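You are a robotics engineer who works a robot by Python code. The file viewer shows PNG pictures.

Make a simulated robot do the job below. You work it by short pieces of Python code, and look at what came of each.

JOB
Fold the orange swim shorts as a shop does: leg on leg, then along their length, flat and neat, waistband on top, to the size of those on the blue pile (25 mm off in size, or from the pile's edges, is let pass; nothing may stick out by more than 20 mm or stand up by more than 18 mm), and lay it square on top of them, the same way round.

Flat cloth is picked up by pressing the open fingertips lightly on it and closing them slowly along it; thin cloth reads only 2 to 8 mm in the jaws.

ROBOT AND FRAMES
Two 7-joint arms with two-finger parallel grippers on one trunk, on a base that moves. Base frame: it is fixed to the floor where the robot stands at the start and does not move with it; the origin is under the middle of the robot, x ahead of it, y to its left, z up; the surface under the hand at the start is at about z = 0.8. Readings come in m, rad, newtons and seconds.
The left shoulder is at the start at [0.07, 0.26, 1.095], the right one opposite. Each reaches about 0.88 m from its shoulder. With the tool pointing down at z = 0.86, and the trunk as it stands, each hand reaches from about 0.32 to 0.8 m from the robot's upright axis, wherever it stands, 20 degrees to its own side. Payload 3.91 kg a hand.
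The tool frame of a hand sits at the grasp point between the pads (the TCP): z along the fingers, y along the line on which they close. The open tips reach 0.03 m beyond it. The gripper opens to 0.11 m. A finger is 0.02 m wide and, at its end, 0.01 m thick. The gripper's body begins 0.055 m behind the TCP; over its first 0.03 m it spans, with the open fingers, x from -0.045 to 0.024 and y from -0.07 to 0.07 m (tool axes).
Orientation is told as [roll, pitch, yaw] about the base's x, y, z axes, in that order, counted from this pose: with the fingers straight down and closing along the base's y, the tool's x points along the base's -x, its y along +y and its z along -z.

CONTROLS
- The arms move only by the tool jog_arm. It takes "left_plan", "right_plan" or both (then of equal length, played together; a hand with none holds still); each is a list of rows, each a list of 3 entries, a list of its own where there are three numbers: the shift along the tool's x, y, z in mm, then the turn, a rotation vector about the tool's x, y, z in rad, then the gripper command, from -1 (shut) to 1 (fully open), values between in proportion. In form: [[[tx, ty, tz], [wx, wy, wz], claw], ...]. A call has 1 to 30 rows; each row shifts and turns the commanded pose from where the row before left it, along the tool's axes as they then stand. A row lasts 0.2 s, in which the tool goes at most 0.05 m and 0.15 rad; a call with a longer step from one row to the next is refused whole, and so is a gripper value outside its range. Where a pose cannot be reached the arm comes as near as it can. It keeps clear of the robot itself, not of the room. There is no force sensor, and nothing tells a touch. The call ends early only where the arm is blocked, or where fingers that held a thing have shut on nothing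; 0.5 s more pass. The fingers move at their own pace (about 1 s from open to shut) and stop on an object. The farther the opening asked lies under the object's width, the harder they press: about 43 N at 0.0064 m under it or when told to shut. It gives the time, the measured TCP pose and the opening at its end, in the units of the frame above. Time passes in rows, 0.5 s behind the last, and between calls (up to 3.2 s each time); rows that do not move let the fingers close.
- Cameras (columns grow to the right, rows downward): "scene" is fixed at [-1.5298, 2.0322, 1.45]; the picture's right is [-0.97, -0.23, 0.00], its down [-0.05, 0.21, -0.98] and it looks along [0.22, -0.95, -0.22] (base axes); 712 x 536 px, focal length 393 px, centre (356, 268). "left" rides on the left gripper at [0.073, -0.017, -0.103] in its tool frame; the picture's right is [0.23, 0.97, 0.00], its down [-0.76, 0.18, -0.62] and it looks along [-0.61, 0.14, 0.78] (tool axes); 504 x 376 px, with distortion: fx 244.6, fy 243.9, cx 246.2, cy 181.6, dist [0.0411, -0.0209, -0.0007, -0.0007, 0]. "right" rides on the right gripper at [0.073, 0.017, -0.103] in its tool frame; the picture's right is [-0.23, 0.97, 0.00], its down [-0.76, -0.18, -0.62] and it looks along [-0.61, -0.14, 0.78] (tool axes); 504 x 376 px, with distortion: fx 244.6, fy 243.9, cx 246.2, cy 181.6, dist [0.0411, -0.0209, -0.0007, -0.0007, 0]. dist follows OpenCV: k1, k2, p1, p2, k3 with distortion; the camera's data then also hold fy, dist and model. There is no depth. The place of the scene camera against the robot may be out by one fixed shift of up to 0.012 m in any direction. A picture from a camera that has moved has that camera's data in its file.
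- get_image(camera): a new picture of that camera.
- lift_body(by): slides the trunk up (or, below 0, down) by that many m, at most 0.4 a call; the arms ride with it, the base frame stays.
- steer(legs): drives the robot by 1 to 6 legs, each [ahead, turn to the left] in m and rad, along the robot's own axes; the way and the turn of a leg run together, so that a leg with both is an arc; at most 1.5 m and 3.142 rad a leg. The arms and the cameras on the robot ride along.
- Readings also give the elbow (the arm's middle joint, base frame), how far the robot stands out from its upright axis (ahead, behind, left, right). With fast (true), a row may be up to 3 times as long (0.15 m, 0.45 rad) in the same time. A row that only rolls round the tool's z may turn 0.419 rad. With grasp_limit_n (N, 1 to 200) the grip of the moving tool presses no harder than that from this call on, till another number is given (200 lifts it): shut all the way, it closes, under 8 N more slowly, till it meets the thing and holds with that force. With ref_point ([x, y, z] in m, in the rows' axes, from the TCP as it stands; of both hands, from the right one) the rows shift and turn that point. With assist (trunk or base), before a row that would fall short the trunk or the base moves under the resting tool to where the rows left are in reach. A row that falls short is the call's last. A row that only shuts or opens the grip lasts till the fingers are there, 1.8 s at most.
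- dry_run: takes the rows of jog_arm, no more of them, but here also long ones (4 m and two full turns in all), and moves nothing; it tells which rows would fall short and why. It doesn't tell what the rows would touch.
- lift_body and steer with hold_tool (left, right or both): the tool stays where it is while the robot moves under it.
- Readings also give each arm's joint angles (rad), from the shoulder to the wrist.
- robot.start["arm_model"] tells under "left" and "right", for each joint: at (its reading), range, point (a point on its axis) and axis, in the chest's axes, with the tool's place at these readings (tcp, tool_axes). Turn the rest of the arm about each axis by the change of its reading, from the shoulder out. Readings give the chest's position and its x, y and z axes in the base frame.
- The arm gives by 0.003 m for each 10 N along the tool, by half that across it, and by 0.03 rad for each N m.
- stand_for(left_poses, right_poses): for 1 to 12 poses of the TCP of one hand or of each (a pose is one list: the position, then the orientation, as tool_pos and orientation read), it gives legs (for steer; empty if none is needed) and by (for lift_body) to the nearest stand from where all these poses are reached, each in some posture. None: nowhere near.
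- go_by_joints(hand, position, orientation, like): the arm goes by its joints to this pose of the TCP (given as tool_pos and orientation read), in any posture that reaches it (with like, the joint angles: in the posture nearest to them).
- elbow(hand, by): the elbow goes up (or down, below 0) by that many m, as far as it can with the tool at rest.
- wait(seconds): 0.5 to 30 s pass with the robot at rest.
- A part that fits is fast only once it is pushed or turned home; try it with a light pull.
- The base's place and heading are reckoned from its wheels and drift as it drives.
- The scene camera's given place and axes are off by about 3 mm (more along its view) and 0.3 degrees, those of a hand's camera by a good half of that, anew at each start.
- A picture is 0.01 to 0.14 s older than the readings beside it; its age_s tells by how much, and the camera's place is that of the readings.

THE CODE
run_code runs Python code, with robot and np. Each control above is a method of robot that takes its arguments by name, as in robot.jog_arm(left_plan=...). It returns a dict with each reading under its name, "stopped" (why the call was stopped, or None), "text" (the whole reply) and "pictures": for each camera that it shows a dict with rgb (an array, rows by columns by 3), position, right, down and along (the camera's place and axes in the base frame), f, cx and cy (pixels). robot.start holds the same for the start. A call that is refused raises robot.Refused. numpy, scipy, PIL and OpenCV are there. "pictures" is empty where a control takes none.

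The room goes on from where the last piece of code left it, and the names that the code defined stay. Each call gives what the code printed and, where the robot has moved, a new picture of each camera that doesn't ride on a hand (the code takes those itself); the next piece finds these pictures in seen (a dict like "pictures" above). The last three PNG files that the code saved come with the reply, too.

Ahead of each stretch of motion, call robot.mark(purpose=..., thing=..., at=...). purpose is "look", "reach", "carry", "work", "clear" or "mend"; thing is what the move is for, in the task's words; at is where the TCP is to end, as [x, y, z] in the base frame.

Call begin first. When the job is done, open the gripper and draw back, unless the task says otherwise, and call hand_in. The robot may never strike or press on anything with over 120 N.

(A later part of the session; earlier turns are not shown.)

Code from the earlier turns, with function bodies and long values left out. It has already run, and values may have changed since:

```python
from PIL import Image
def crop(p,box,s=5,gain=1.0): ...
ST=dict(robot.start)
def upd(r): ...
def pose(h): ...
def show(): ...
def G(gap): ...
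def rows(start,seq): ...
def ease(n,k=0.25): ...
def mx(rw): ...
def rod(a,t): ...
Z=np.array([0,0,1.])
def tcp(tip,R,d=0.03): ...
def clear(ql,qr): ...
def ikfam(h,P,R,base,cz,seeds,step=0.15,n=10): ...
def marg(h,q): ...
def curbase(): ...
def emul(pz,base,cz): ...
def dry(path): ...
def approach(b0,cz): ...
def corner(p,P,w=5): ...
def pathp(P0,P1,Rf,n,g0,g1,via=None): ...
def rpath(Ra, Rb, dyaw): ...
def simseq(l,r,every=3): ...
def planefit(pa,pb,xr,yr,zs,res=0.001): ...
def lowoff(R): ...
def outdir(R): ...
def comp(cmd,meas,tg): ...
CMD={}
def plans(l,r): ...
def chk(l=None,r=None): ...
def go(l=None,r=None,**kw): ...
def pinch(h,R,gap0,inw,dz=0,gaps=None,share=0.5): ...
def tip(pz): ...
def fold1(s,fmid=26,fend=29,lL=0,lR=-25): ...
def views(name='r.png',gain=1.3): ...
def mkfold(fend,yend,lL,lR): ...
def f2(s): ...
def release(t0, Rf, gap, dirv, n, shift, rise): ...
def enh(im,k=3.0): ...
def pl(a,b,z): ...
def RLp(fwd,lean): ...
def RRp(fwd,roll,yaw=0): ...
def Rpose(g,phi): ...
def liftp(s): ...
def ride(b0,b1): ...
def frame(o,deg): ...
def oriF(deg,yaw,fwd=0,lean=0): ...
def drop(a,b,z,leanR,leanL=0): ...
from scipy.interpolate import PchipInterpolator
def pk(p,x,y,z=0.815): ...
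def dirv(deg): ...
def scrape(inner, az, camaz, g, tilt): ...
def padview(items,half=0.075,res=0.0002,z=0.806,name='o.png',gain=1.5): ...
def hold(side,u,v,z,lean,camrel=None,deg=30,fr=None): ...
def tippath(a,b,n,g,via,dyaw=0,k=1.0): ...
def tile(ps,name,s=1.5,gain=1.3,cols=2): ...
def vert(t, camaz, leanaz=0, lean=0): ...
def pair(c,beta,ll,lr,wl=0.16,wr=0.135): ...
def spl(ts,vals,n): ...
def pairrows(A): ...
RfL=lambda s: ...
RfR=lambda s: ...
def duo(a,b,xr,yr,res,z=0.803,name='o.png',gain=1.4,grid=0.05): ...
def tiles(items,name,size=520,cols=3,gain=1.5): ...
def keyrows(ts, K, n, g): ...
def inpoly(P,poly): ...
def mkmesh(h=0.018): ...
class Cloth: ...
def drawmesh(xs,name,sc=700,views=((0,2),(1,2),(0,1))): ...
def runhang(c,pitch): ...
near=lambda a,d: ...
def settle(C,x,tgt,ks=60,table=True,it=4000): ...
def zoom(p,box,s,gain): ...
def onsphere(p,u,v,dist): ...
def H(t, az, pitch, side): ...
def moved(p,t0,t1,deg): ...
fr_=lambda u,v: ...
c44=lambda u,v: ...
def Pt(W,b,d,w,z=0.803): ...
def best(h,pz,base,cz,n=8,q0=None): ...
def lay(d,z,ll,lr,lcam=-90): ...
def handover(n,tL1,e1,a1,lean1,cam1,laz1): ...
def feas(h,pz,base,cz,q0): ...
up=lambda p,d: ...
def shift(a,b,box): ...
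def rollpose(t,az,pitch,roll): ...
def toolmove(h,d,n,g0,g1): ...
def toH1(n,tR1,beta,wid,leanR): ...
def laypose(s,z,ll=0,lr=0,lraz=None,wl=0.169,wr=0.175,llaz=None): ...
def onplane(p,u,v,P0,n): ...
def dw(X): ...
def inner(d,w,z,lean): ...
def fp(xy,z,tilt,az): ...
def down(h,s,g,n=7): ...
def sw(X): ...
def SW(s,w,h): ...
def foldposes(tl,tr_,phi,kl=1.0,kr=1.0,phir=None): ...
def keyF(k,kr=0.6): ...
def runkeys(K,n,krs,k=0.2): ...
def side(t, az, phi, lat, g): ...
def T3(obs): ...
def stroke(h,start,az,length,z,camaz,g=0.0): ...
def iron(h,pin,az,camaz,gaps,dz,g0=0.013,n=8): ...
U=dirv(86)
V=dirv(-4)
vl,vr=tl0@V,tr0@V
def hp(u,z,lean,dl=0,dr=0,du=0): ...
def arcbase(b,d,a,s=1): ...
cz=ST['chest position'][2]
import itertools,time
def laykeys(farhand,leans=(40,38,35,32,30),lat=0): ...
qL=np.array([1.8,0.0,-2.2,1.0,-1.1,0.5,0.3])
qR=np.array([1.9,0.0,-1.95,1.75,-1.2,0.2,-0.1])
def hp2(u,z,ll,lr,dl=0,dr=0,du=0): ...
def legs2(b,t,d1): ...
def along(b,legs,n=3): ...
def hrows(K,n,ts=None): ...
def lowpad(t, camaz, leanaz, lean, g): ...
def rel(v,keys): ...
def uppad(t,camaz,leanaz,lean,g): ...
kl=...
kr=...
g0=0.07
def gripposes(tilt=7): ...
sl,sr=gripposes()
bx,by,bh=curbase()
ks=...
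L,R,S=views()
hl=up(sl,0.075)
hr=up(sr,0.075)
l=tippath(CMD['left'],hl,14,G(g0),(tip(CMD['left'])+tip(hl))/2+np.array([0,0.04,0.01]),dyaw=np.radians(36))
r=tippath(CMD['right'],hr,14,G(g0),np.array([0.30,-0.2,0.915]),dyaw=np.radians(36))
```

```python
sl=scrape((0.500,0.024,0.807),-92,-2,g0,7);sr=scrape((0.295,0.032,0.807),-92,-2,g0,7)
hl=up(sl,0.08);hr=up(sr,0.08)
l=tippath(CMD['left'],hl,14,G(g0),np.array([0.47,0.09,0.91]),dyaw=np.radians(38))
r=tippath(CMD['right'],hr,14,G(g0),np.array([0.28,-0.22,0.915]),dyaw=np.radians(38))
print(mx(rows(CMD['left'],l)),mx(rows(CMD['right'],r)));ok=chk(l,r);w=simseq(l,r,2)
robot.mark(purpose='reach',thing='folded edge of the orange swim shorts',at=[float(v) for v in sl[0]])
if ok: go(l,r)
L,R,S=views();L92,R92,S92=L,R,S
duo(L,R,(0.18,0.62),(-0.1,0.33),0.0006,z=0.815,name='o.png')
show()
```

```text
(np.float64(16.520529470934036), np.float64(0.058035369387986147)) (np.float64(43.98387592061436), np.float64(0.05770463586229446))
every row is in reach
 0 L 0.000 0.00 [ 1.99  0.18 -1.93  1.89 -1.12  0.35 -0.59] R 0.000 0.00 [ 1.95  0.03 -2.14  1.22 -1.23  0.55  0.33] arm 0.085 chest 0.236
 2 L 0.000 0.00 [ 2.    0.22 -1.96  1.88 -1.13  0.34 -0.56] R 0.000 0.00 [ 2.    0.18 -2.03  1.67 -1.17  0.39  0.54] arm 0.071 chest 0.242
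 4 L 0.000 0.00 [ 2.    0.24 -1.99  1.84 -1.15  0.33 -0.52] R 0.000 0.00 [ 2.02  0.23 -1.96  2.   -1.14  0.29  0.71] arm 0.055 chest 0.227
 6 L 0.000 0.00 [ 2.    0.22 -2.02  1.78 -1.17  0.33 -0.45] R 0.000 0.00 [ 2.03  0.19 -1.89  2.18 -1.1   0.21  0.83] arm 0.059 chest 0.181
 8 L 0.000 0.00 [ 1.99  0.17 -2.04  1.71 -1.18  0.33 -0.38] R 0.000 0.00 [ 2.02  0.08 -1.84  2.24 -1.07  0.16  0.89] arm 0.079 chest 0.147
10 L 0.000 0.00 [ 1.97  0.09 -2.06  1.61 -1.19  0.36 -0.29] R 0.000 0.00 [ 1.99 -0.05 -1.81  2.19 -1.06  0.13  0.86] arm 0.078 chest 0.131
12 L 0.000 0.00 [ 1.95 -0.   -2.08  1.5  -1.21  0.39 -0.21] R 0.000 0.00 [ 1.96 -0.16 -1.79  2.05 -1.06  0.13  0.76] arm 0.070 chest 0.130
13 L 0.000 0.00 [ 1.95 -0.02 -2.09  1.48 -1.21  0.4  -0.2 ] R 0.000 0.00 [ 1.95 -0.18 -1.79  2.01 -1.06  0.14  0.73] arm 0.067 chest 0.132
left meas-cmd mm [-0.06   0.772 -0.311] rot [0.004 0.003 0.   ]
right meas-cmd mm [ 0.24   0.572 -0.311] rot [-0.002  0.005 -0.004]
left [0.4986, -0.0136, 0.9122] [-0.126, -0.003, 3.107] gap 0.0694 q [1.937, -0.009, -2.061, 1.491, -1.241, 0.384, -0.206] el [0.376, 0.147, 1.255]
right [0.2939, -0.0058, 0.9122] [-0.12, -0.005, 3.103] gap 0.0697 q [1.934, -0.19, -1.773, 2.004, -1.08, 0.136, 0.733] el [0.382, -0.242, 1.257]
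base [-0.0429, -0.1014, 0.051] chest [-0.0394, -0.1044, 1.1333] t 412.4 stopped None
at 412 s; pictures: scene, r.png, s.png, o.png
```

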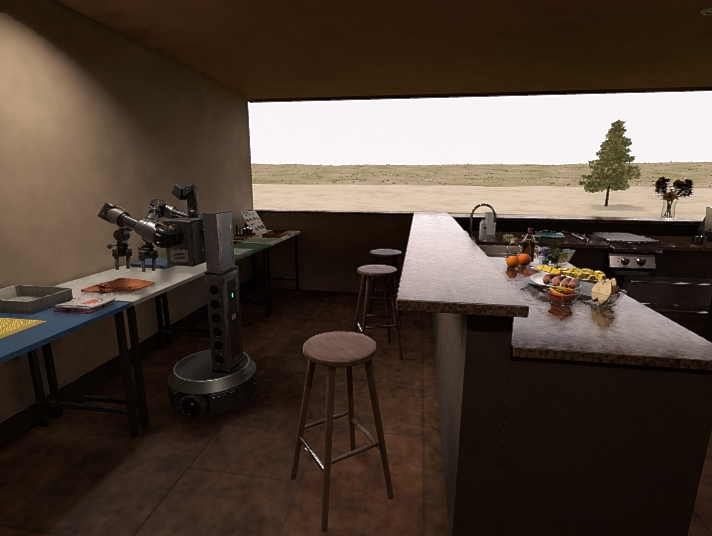

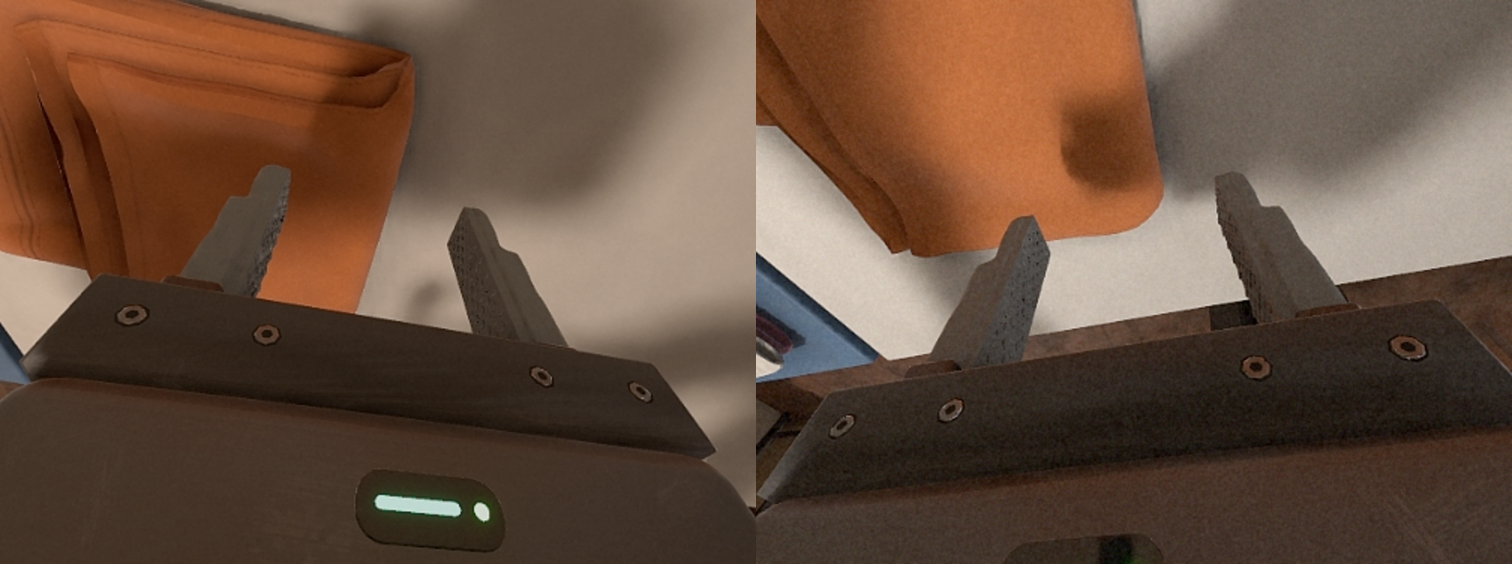

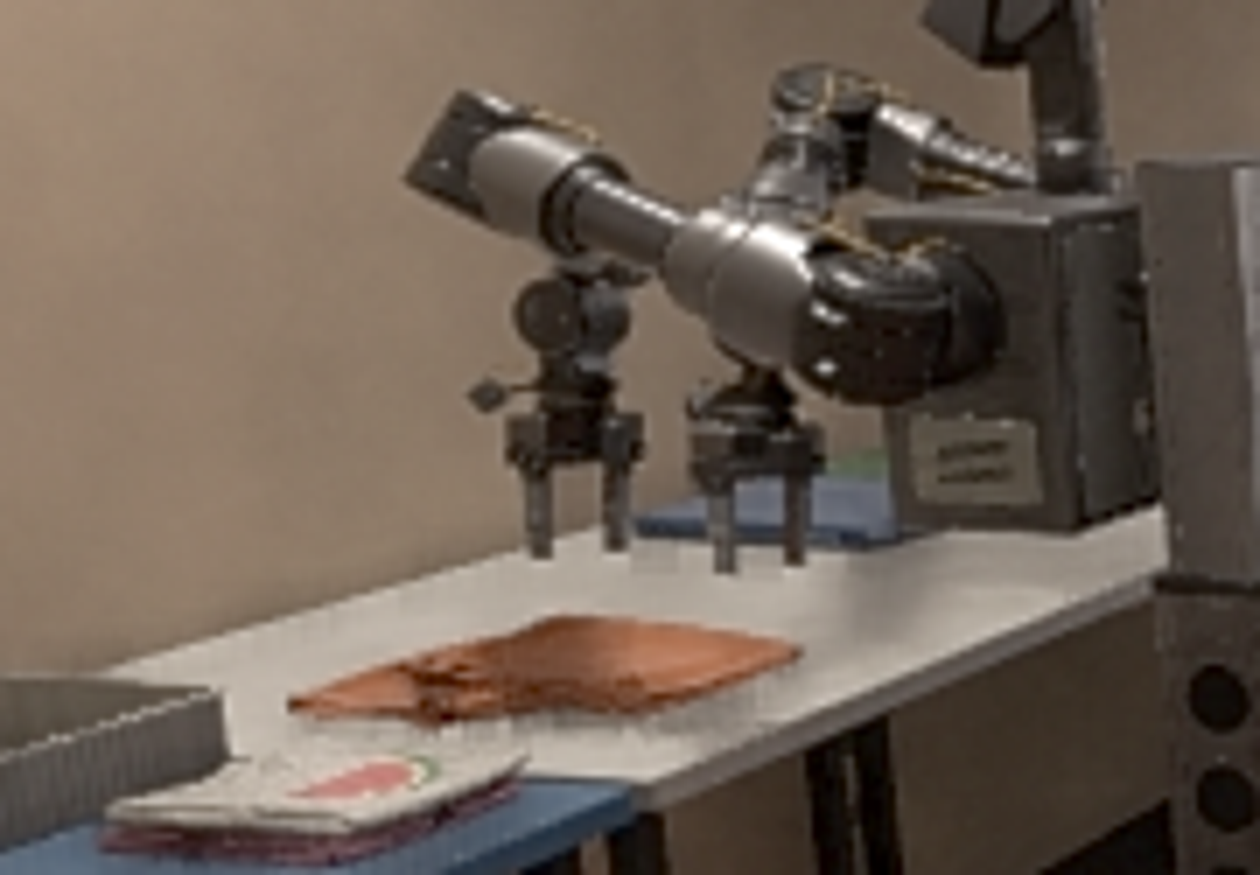

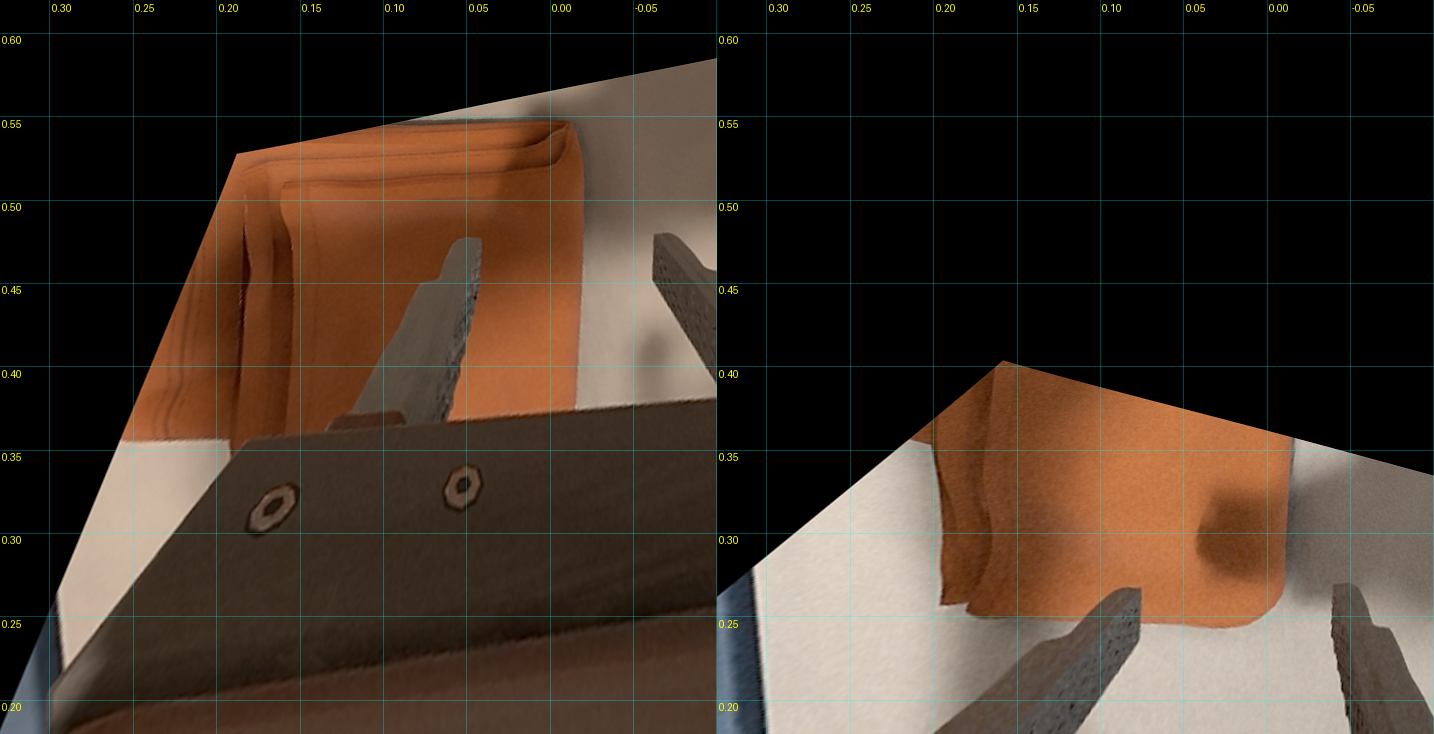

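```python
g0=0.068
def tl_(g): return min(16,np.degrees(np.arcsin(0.009/(g+0.01))))
IL=np.array([0.499,0.025,0.806]);IR=np.array([0.293,0.034,0.806])
sl=scrape(IL,-92,-2,g0,tl_(g0));sr=scrape(IR,-92,-2,g0,tl_(g0))
def desc(h,s): return tippath(CMD[h],up(s,0.012),5,G(g0),(tip(CMD[h])+tip(up(s,0.012)))/2)+[(*up(s,0.004),G(g0)),(*s,G(g0))]
l=desc('left',sl);r=desc('right',sr)
print(mx(rows(CMD['left'],l)),mx(rows(CMD['right'],r)))
if chk(l,r): go(l,r)
L,R,S=views();L93,R93=L,R
show()
```

```text
(np.float64(15.971513484951888), np.float64(0.00152)) (np.float64(15.984987019075117), np.float64(0.00152))
every row is in reach
left meas-cmd mm [-0.301  0.412  3.223] rot [-0.001 -0.002 -0.002]
right meas-cmd mm [0.099 0.812 2.823] rot [-0.004 -0.002 -0.002]
left [0.4974, -0.0118, 0.8351] [-0.115, 0.002, 3.105] gap 0.0694 q [1.791, -0.016, -2.112, 1.463, -1.168, 0.253, -0.199] el [0.39, 0.146, 1.2]
right [0.2918, -0.0024, 0.8347] [-0.112, 0.002, 3.105] gap 0.0694 q [1.787, -0.253, -1.922, 1.943, -1.035, -0.017, 0.689] el [0.39, -0.219, 1.2]
base [-0.0429, -0.1014, 0.051] chest [-0.0406, -0.1043, 1.133] t 414.3 stopped None
at 414 s; pictures: scene, r.png, s.png
```

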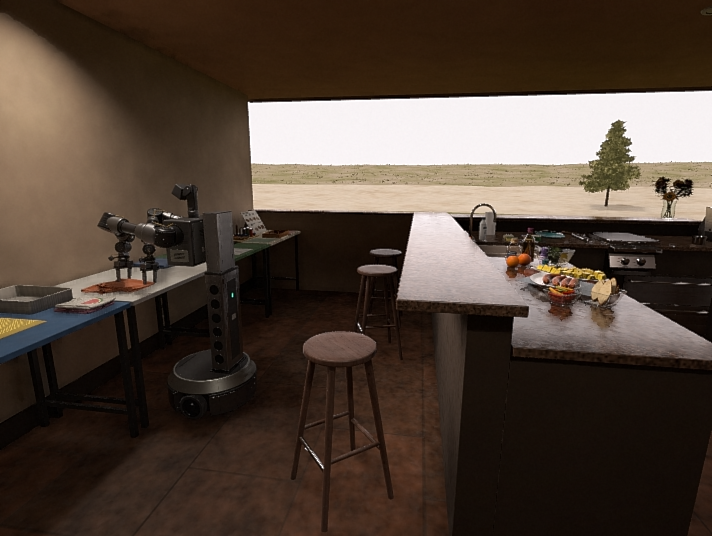

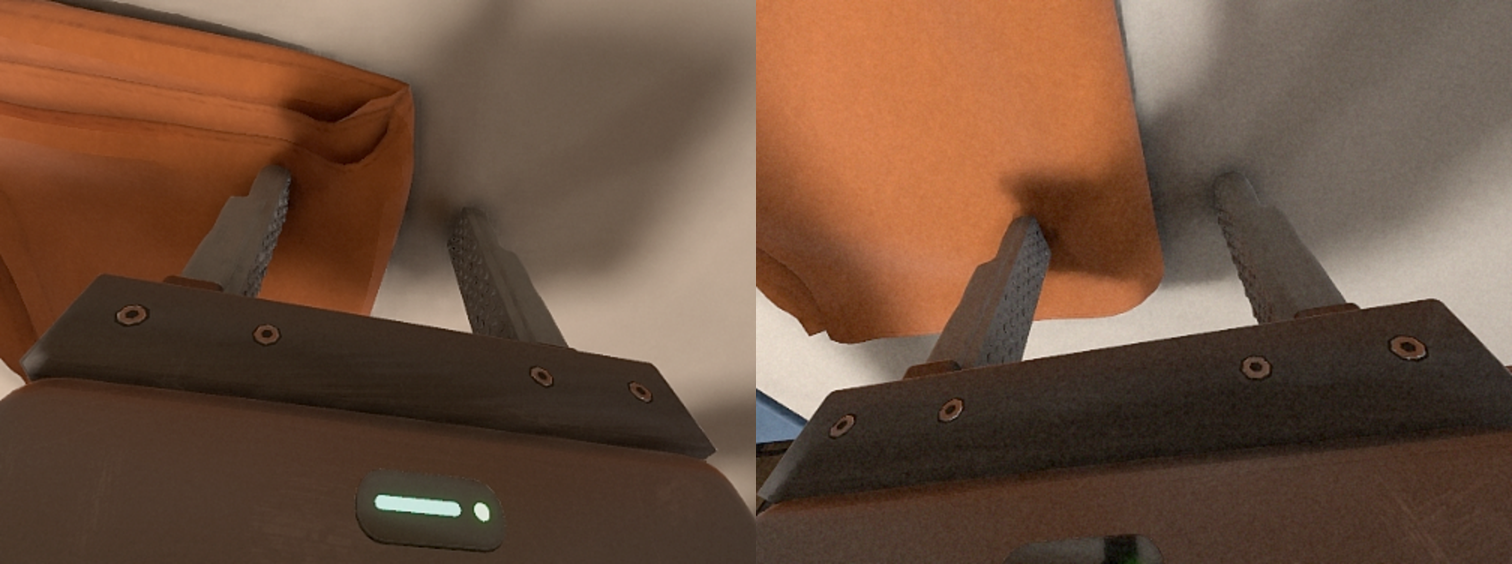

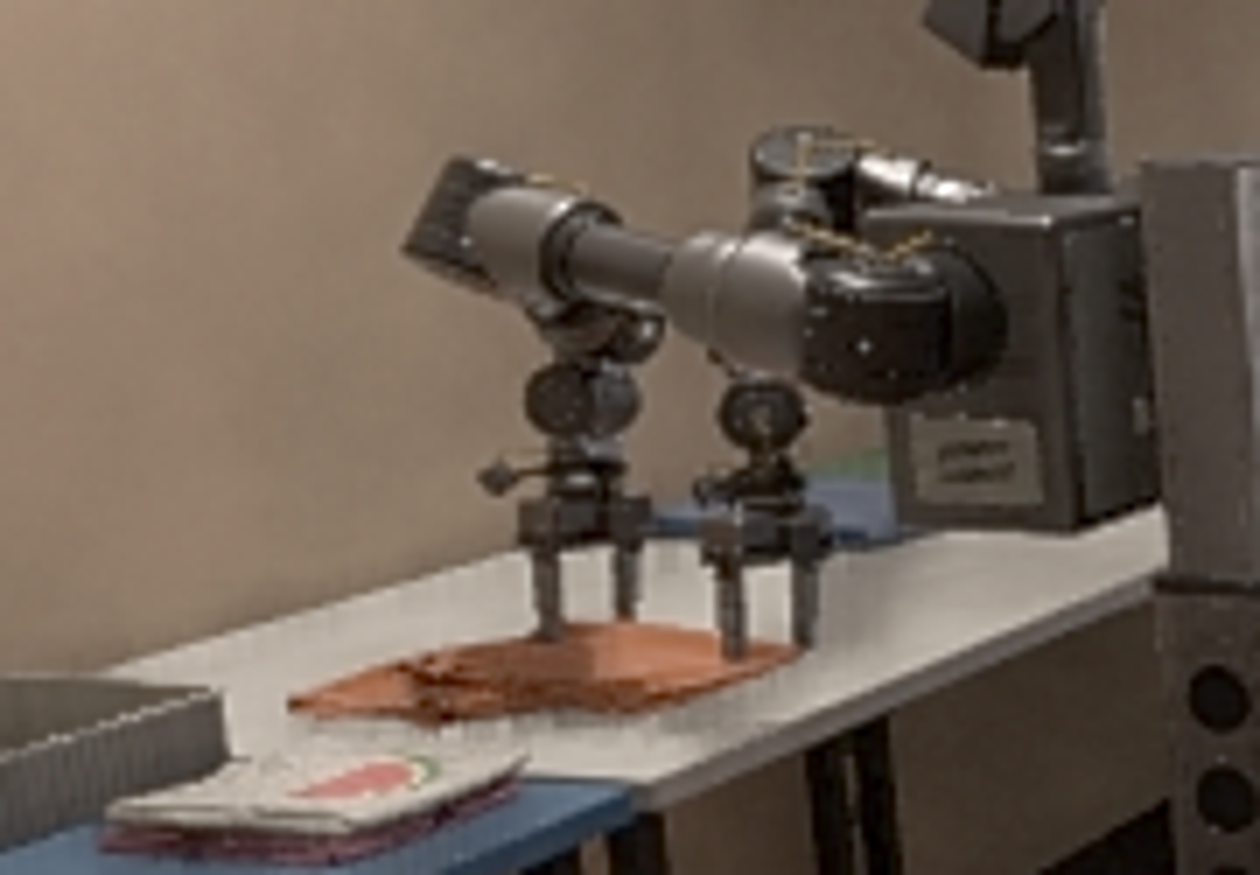

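```python
gs=[0.06,0.052,0.045,0.038,0.031,0.025,0.019,0.014]
def closerows(I):
    out=[(*scrape(I,-92,-2,g,tl_(g)),G(g)) for g in gs]
    out+=[(*scrape(I+0.0005*Z,-92,-2,0.009,16),-1)]*3
    return out
l=closerows(IL);r=closerows(IR)
print(mx(rows(CMD['left'],l)),mx(rows(CMD['right'],r)))
robot.mark(purpose='reach',thing='folded edge of the orange swim shorts',at=[float(v) for v in l[-1][0]])
if chk(l,r): go(l,r)
L,R,S=views();L94,R94=L,R
show()
a=crop(L,(150,20,330,220),4,1.6);b=crop(R,(150,20,330,220),4,1.6);W=Image.new('RGB',(a.width*2,a.height));W.paste(a,(0,0));W.paste(b,(a.width,0));W.save('z.png')
```

```text
(np.float64(3.6262400637575003), np.float64(0.03875)) (np.float64(3.6262400637575003), np.float64(0.03875))
every row is in reach
left meas-cmd mm [-0.86  -1.813  3.803] rot [-0.    -0.002  0.003]
right meas-cmd mm [-0.16  -1.113  3.203] rot [ 0.002 -0.003 -0.004]
left [0.4977, 0.0106, 0.8379] [-0.279, 0.002, 3.11] gap 0.0108 q [1.806, -0.086, -2.176, 1.422, -1.267, 0.272, -0.208] el [0.388, 0.121, 1.2029]
right [0.2924, 0.0203, 0.8373] [-0.281, 0.003, 3.103] gap 0.0092 q [1.74, -0.201, -1.901, 1.97, -0.951, -0.159, 0.651] el [0.399, -0.238, 1.185]
base [-0.0429, -0.1014, 0.049] chest [-0.0409, -0.1054, 1.1328] t 416.6 stopped None
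at 417 s; pictures: scene, r.png, s.png, z.png
```

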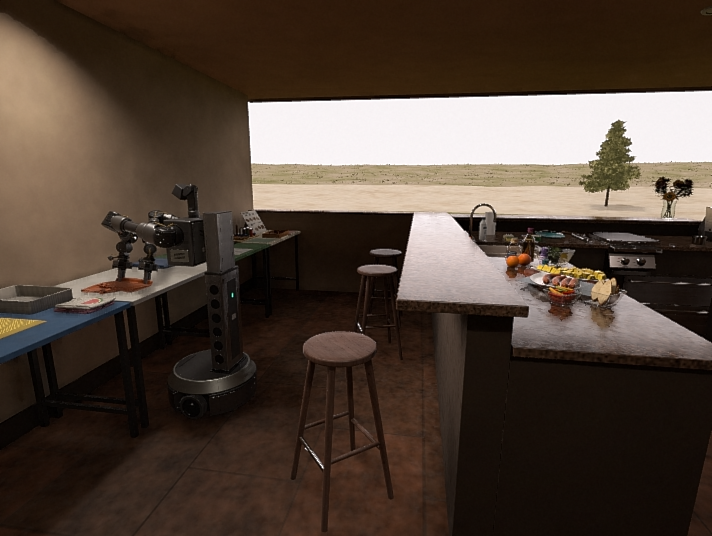

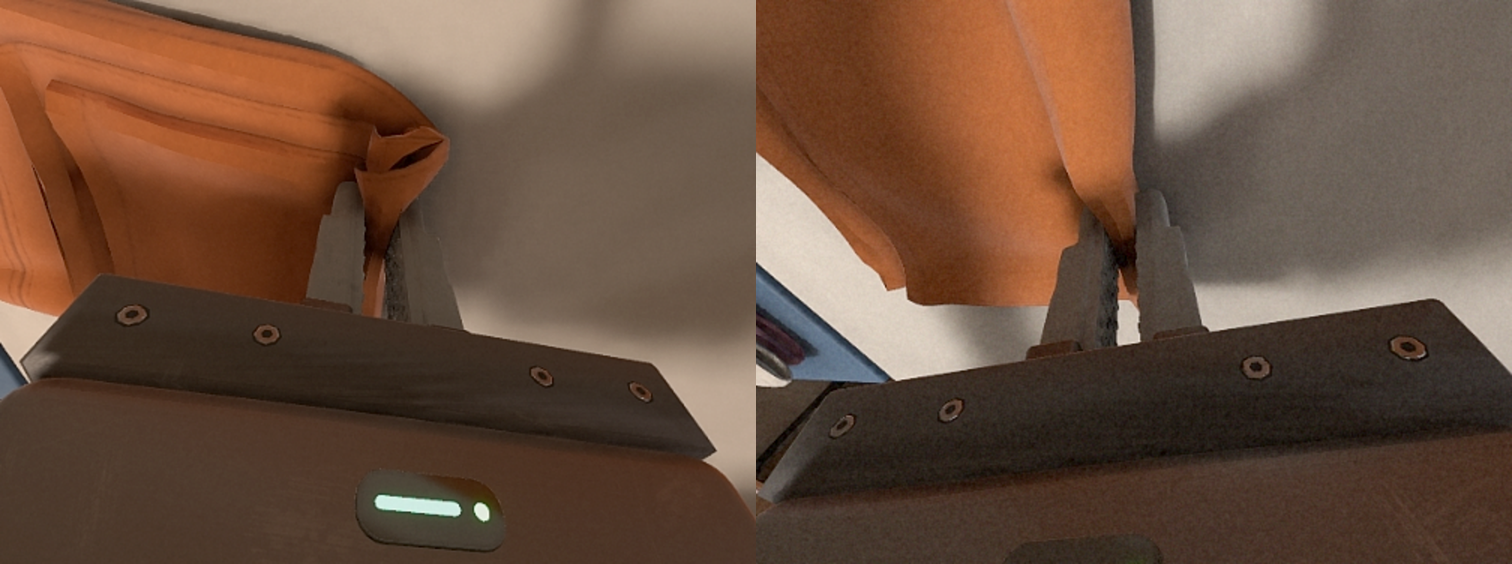

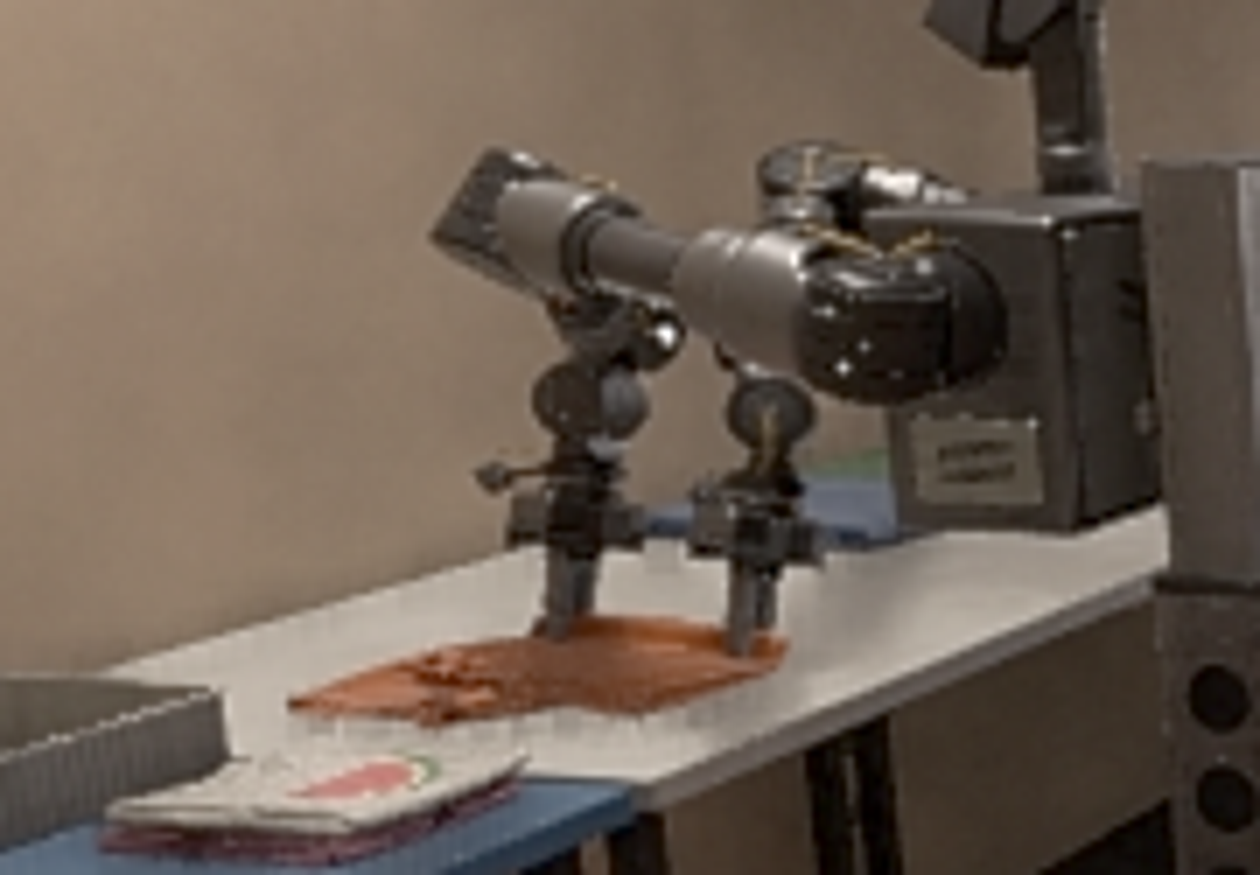

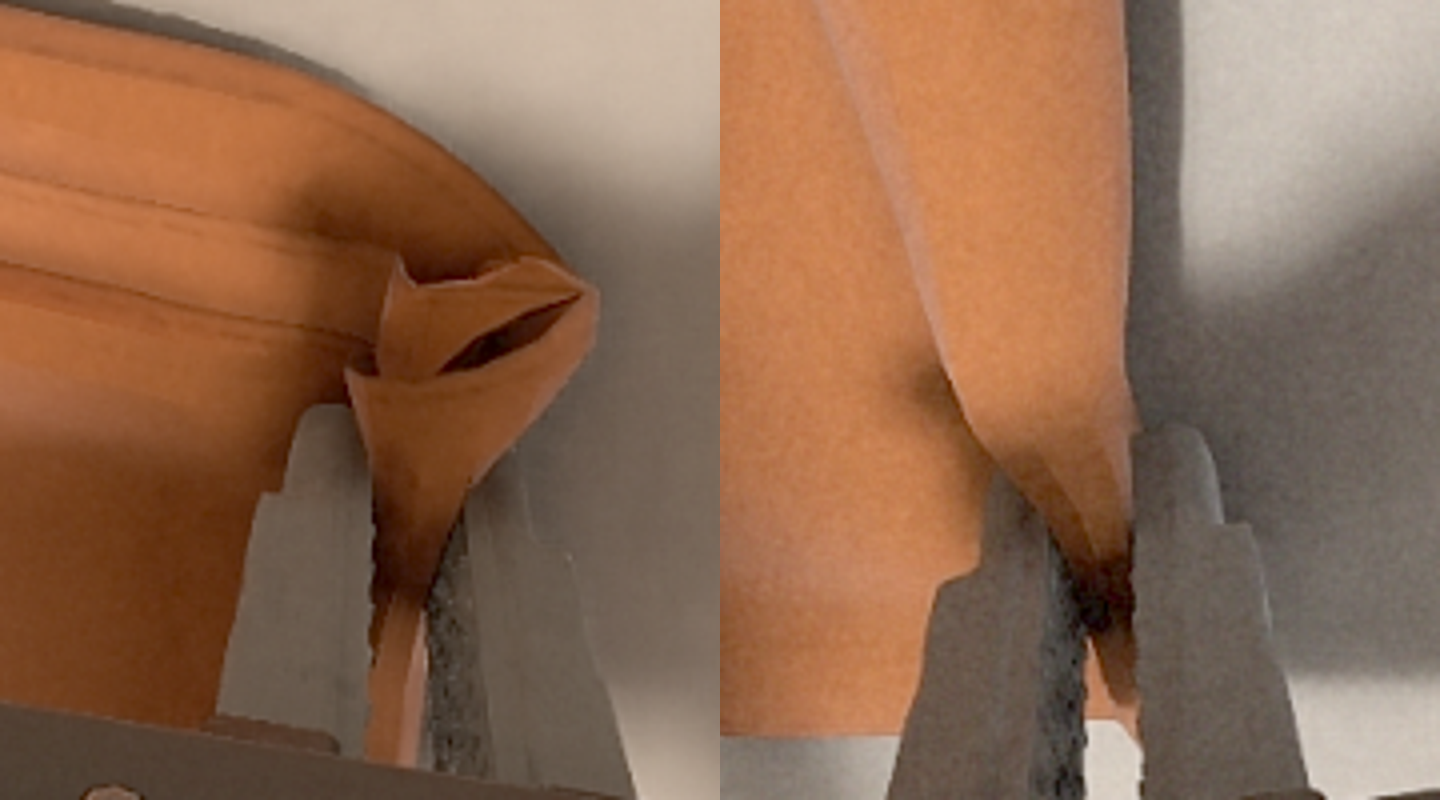

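```python
tL,tR=tip(pose('left')),tip(pose('right'));print(tL,tR,np.linalg.norm(tL-tR))
CH=float(np.linalg.norm(tL-tR))
PF=np.array([0.782,-0.367,0]);PA=4.5
def lay(d,z,ll,lr,lat=0,off=0.044,ch=None,F=None,pa=None):
    F=PF if F is None else F;pa=PA if pa is None else pa;ch=CH if ch is None else ch
    Up=dirv(pa+90);Vp=dirv(pa)
    pf=vert(F-Vp*off-Up*d+Z*z,pa,pa-90,ll);pn=vert(F-Vp*(off+ch)-Up*d+Z*z,pa,pa-90,lr)
    if lat:
        Rr=rod(pf[1][:,1]*np.sign(pf[1][:,1]@Up),-np.radians(lat))@pf[1];pf=(tcp(tip(pf),Rr),Rr)
    return pf,pn
KL=[(0.295,1.10,42,30,8),(0.275,1.06,42,30,8),(0.21,1.0,38,30,5),(0.14,0.925,34,28,2),(0.085,0.868,32,26,0),(0.045,0.84,30,24,0),(-0.02,0.845,12,6,0)]
t0=time.time();out=[]
for x,y,h,c in itertools.product((0.08,0.11),(-0.31,-0.28,-0.25),(-12,-16,-20),(1.133,1.2)):
    ql,qr=np.array(ST['left_joint angles']),np.array(ST['right_joint angles']);el=[];er=[];mm=[]
    for k in KL:
        a,b=lay(*k)
        ql,e1,m1=feas('left',a,(x,y,h),c,ql);qr,e2,m2=feas('right',b,(x,y,h),c,qr);el.append(e1);er.append(e2);mm.append(clear(ql,qr)[0])
    out.append((round(max(el)+max(er),3),x,y,h,c,np.round(el,3),np.round(er,3),np.round(mm,3)))
out.sort(key=lambda a:a[0])
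for o in out[:14]:print(*o)
print(time.time()-t0)
```

```text
[0.498 0.019 0.809] [0.293 0.029 0.808] 0.20544373581591607
0.0 0.11 -0.31 -12 1.133 [0. 0. 0. 0. 0. 0. 0.] [0. 0. 0. 0. 0. 0. 0.] [0.056 0.057 0.061 0.067 0.071 0.071 0.071]
0.0 0.11 -0.31 -12 1.2 [0. 0. 0. 0. 0. 0. 0.] [0. 0. 0. 0. 0. 0. 0.] [0.054 0.057 0.061 0.067 0.071 0.071 0.071]
0.0 0.11 -0.31 -16 1.133 [0. 0. 0. 0. 0. 0. 0.] [0. 0. 0. 0. 0. 0. 0.] [0.053 0.057 0.061 0.067 0.071 0.071 0.071]
0.0 0.11 -0.28 -16 1.133 [0. 0. 0. 0. 0. 0. 0.] [0. 0. 0. 0. 0. 0. 0.] [0.054 0.057 0.061 0.067 0.071 0.071 0.071]
0.0 0.11 -0.28 -16 1.2 [0. 0. 0. 0. 0. 0. 0.] [0. 0. 0. 0. 0. 0. 0.] [0.053 0.057 0.061 0.067 0.071 0.071 0.071]
0.0 0.11 -0.28 -20 1.133 [0. 0. 0. 0. 0. 0. 0.] [0. 0. 0. 0. 0. 0. 0.] [0.052 0.057 0.061 0.067 0.071 0.071 0.071]
0.0 0.11 -0.25 -20 1.133 [0. 0. 0. 0. 0. 0. 0.] [0. 0. 0. 0. 0. 0. 0.] [0.054 0.057 0.061 0.067 0.071 0.071 0.071]
0.0 0.11 -0.25 -20 1.2 [0. 0. 0. 0. 0. 0. 0.] [0. 0. 0. 0. 0. 0. 0.] [0.052 0.057 0.061 0.067 0.071 0.071 0.071]
0.001 0.11 -0.28 -20 1.2 [0. 0. 0. 0. 0. 0. 0.] [0.    0.    0.    0.    0.    0.001 0.   ] [0.057 0.057 0.061 0.067 0.071 0.071 0.071]
0.002 0.11 -0.31 -16 1.2 [0. 0. 0. 0. 0. 0. 0.] [0.    0.    0.    0.    0.    0.002 0.   ] [0.057 0.057 0.061 0.067 0.071 0.072 0.071]
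0.003 0.08 -0.31 -16 1.133 [0. 0. 0. 0. 0. 0. 0.] [0.    0.    0.    0.    0.    0.003 0.   ] [0.046 0.053 0.061 0.067 0.071 0.072 0.071]
0.004 0.08 -0.28 -20 1.133 [0. 0. 0. 0. 0. 0. 0.] [0.    0.    0.    0.    0.    0.004 0.   ] [0.047 0.052 0.061 0.067 0.071 0.073 0.071]
0.006 0.08 -0.28 -16 1.2 [0.006 0.    0.    0.    0.    0.    0.   ] [0. 0. 0. 0. 0. 0. 0.] [0.056 0.048 0.061 0.067 0.071 0.071 0.071]
0.006 0.08 -0.25 -20 1.2 [0.006 0.    0.    0.    0.    0.    0.   ] [0. 0. 0. 0. 0. 0. 0.] [0.056 0.047 0.061 0.067 0.071 0.071 0.071]
4.314650058746338
at 417 s; pictures: none, as the robot has not moved
```

```python
def bar(x,y,z,az,ll,lr,lat=0,ch=None):
    ch=CH if ch is None else ch;c=np.array([x,y,z]);v=dirv(az)
    pf=vert(c+v*ch/2,az,az-90,ll);pn=vert(c-v*ch/2,az,az-90,lr)
    if lat:
        Rr=rod(pf[1][:,1]*np.sign(pf[1][:,1]@dirv(az+90)),-np.radians(lat))@pf[1];pf=(tcp(tip(pf),Rr),Rr)
    return pf,pn
def brows(K,n,k=0.25,w=0.001):
    K=np.array(K,float);ts=np.r_[0,np.cumsum(np.sqrt((np.diff(K[:,:3],axis=0)**2).sum(1)+(w*np.diff(K[:,4]))**2))]
    f=PchipInterpolator(ts,K);l=[];r=[]
    for s in ease(n,k):
        a,b=bar(*f(s*ts[-1]));l.append((*a,-1));r.append((*b,-1))
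    return l,r
GOAL=(0.11,-0.28,np.radians(-17))
cl,cr=lay(0.18,1.12,36,28,0);cl,cr=emul(cl,GOAL,cz),emul(cr,GOAL,cz)
c=(tip(cl)+tip(cr))/2;dv=tip(cl)-tip(cr);caz=np.degrees(np.arctan2(dv[1],dv[0]));print(c,caz)
m=(tL+tR)/2
K1=[(m[0],m[1],m[2],-2.5,-16,-16,0),(m[0],m[1]+0.004,0.86,-2.5,-16,-16,0),(m[0]+0.004,m[1]+0.008,0.95,-2,-10,-10,0)]
K2=[K1[-1],(0.41,0.022,1.04,2,0,0,0),(0.45,-0.04,1.10,12,16,13,0),(c[0],c[1],c[2],caz,36,28,0)]
l,r=brows(K1,9);l2,r2=brows(K2,18)
print(mx(rows(CMD['left'],l+l2)),mx(rows(CMD['right'],r+r2)));ok=chk(l+l2,r+r2);simseq(l+l2,r+r2,3)
robot.mark(purpose='carry',thing='orange swim shorts',at=[float(v) for v in l2[-1][0]])
if ok: go(l,r)
L,R,S=views();L95,R95,S95=L,R,S
show()
```

```text
[ 0.559 -0.18   1.12 ] 24.307493196141028
(np.float64(23.09484671956062), np.float64(0.09397617038377336)) (np.float64(30.091609544854858), np.float64(0.08101270209047468))
every row is in reach
 0 L 0.000 0.00 [ 1.82 -0.09 -2.17  1.41 -1.28  0.29 -0.23] R 0.000 0.00 [ 1.69 -0.17 -1.82  1.97 -1.06 -0.16  0.63] arm 0.051 chest 0.141
 3 L 0.000 0.00 [ 1.95 -0.08 -2.18  1.47 -1.27  0.39 -0.22] R 0.000 0.00 [ 1.84 -0.17 -1.76  2.   -1.04 -0.04  0.7 ] arm 0.054 chest 0.139
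 6 L 0.000 0.00 [ 2.07 -0.02 -2.16  1.51 -1.24  0.5  -0.24] R 0.000 0.00 [ 2.01 -0.18 -1.71  1.96 -1.02  0.18  0.73] arm 0.061 chest 0.130
 9 L 0.000 0.00 [ 2.13  0.02 -2.15  1.51 -1.23  0.55 -0.27] R 0.000 0.00 [ 2.11 -0.2  -1.7   1.91 -1.02  0.31  0.72] arm 0.062 chest 0.126
12 L 0.000 0.00 [ 2.22  0.07 -2.13  1.47 -1.22  0.67 -0.3 ] R 0.000 0.00 [ 2.27 -0.21 -1.7   1.8  -1.04  0.56  0.62] arm 0.052 chest 0.131
15 L 0.000 0.00 [ 2.27  0.13 -2.09  1.35 -1.18  0.8  -0.27] R 0.000 0.00 [ 2.47 -0.23 -1.8   1.67 -1.1   0.85  0.33] arm 0.042 chest 0.152
18 L 0.000 0.00 [ 2.22  0.14 -1.98  1.22 -1.11  0.79 -0.13] R 0.000 0.00 [ 2.59 -0.21 -1.97  1.66 -1.19  0.96 -0.05] arm 0.056 chest 0.173
21 L 0.000 0.00 [ 2.14  0.1  -1.88  1.08 -1.05  0.72 -0.04] R 0.000 0.00 [ 2.62 -0.18 -2.11  1.68 -1.27  0.9  -0.33] arm 0.070 chest 0.188
24 L 0.000 0.00 [ 2.07 -0.01 -1.85  0.86 -0.99  0.7  -0.01] R 0.000 0.00 [ 2.59 -0.12 -2.22  1.68 -1.32  0.79 -0.54] arm 0.072 chest 0.200
26 L 0.000 0.00 [ 2.05 -0.06 -1.87  0.77 -0.96  0.72 -0.01] R 0.000 0.00 [ 2.58 -0.1  -2.25  1.68 -1.33  0.75 -0.6 ] arm 0.072 chest 0.203
left meas-cmd mm [ 0.91   0.058 -0.644] rot [ 0. -0.  0.]
right meas-cmd mm [ 0.328  1.188 -0.144] rot [-0.002 -0.003  0.   ]
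left [0.5028, 0.023, 0.9789] [-0.175, 0.0, 3.107] gap 0.01 q [2.096, 0.028, -2.11, 1.52, -1.271, 0.511, -0.271] el [0.353, 0.16, 1.309]
right [0.2969, 0.0313, 0.9794] [-0.173, 0.003, 3.107] gap 0.0086 q [2.056, -0.204, -1.665, 1.908, -1.084, 0.269, 0.717] el [0.361, -0.237, 1.3]
base [-0.0429, -0.1014, 0.051] chest [-0.0395, -0.1042, 1.1332] t 419.6 stopped None
at 420 s; pictures: scene, r.png, s.png
```

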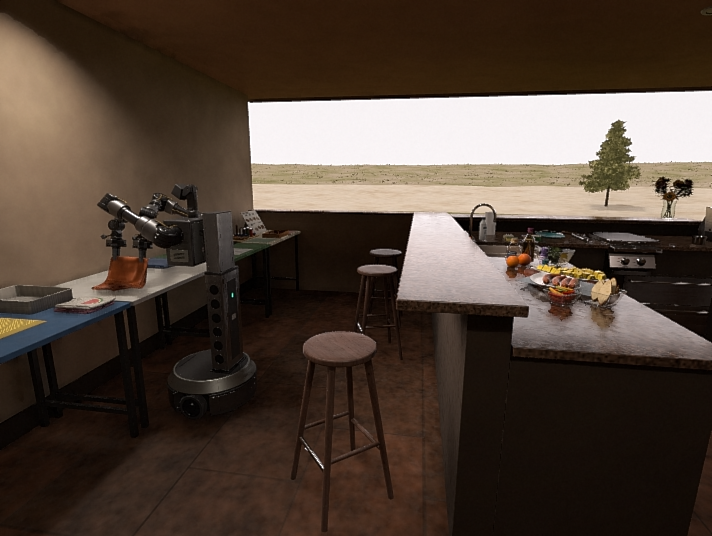

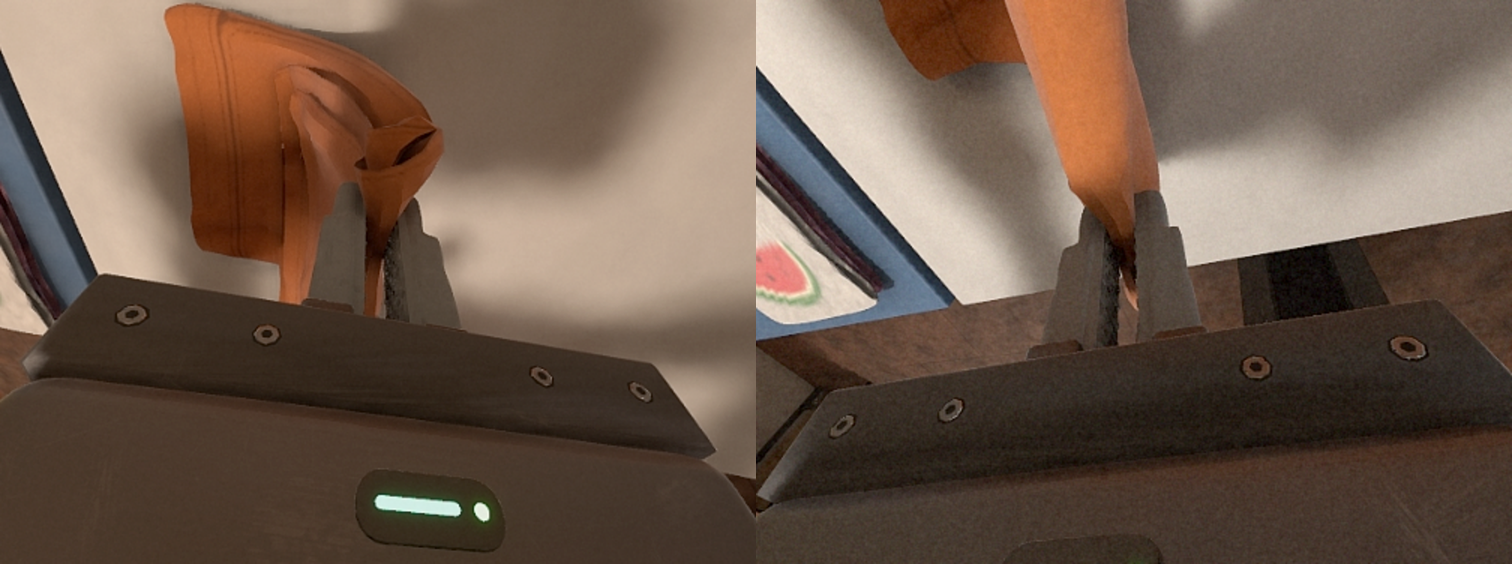

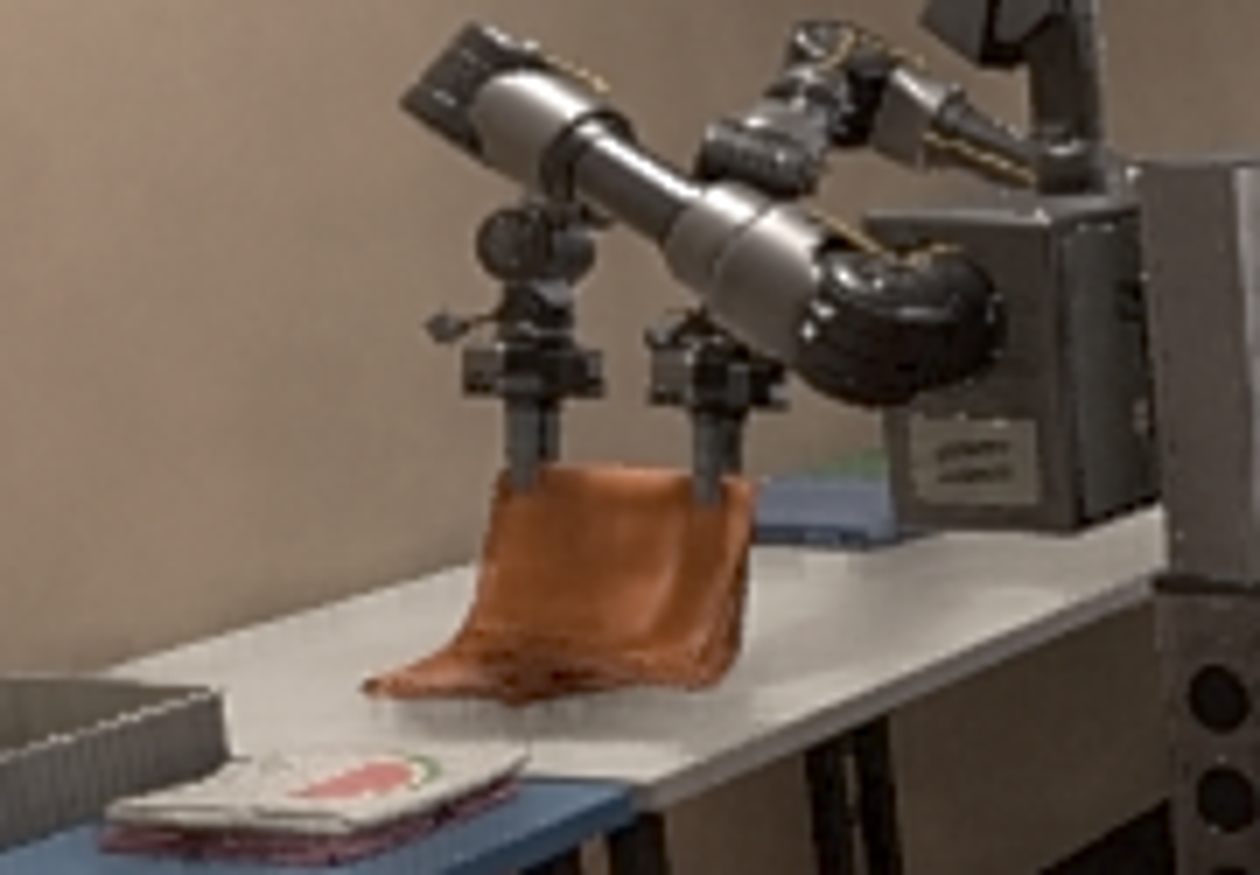

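```python
go(l2,r2)
L,R,S=views();L96,R96,S96=L,R,S
crop(S,(60,170,240,310),7,1.4).save('s.png')
show()
```

```text
left meas-cmd mm [ 0.641  1.323 -0.071] rot [-0.002 -0.001 -0.002]
right meas-cmd mm [0.511 0.925 0.312] rot [ 0.001  0.003 -0.006]
left [0.6462, -0.1203, 1.1439] [0.63, 0.0, -2.719] gap 0.0086 q [2.056, -0.04, -1.866, 0.812, -0.948, 0.707, 0.005] el [0.356, 0.132, 1.301]
right [0.4603, -0.2085, 1.1465] [0.487, -0.002, -2.723] gap 0.0078 q [2.623, -0.133, -2.313, 1.695, -1.232, 0.794, -0.553] el [0.242, -0.277, 1.4461]
base [-0.0429, -0.1014, 0.051] chest [-0.0393, -0.1043, 1.1327] t 424.5 stopped None
at 426 s; pictures: scene, r.png, s.png
```

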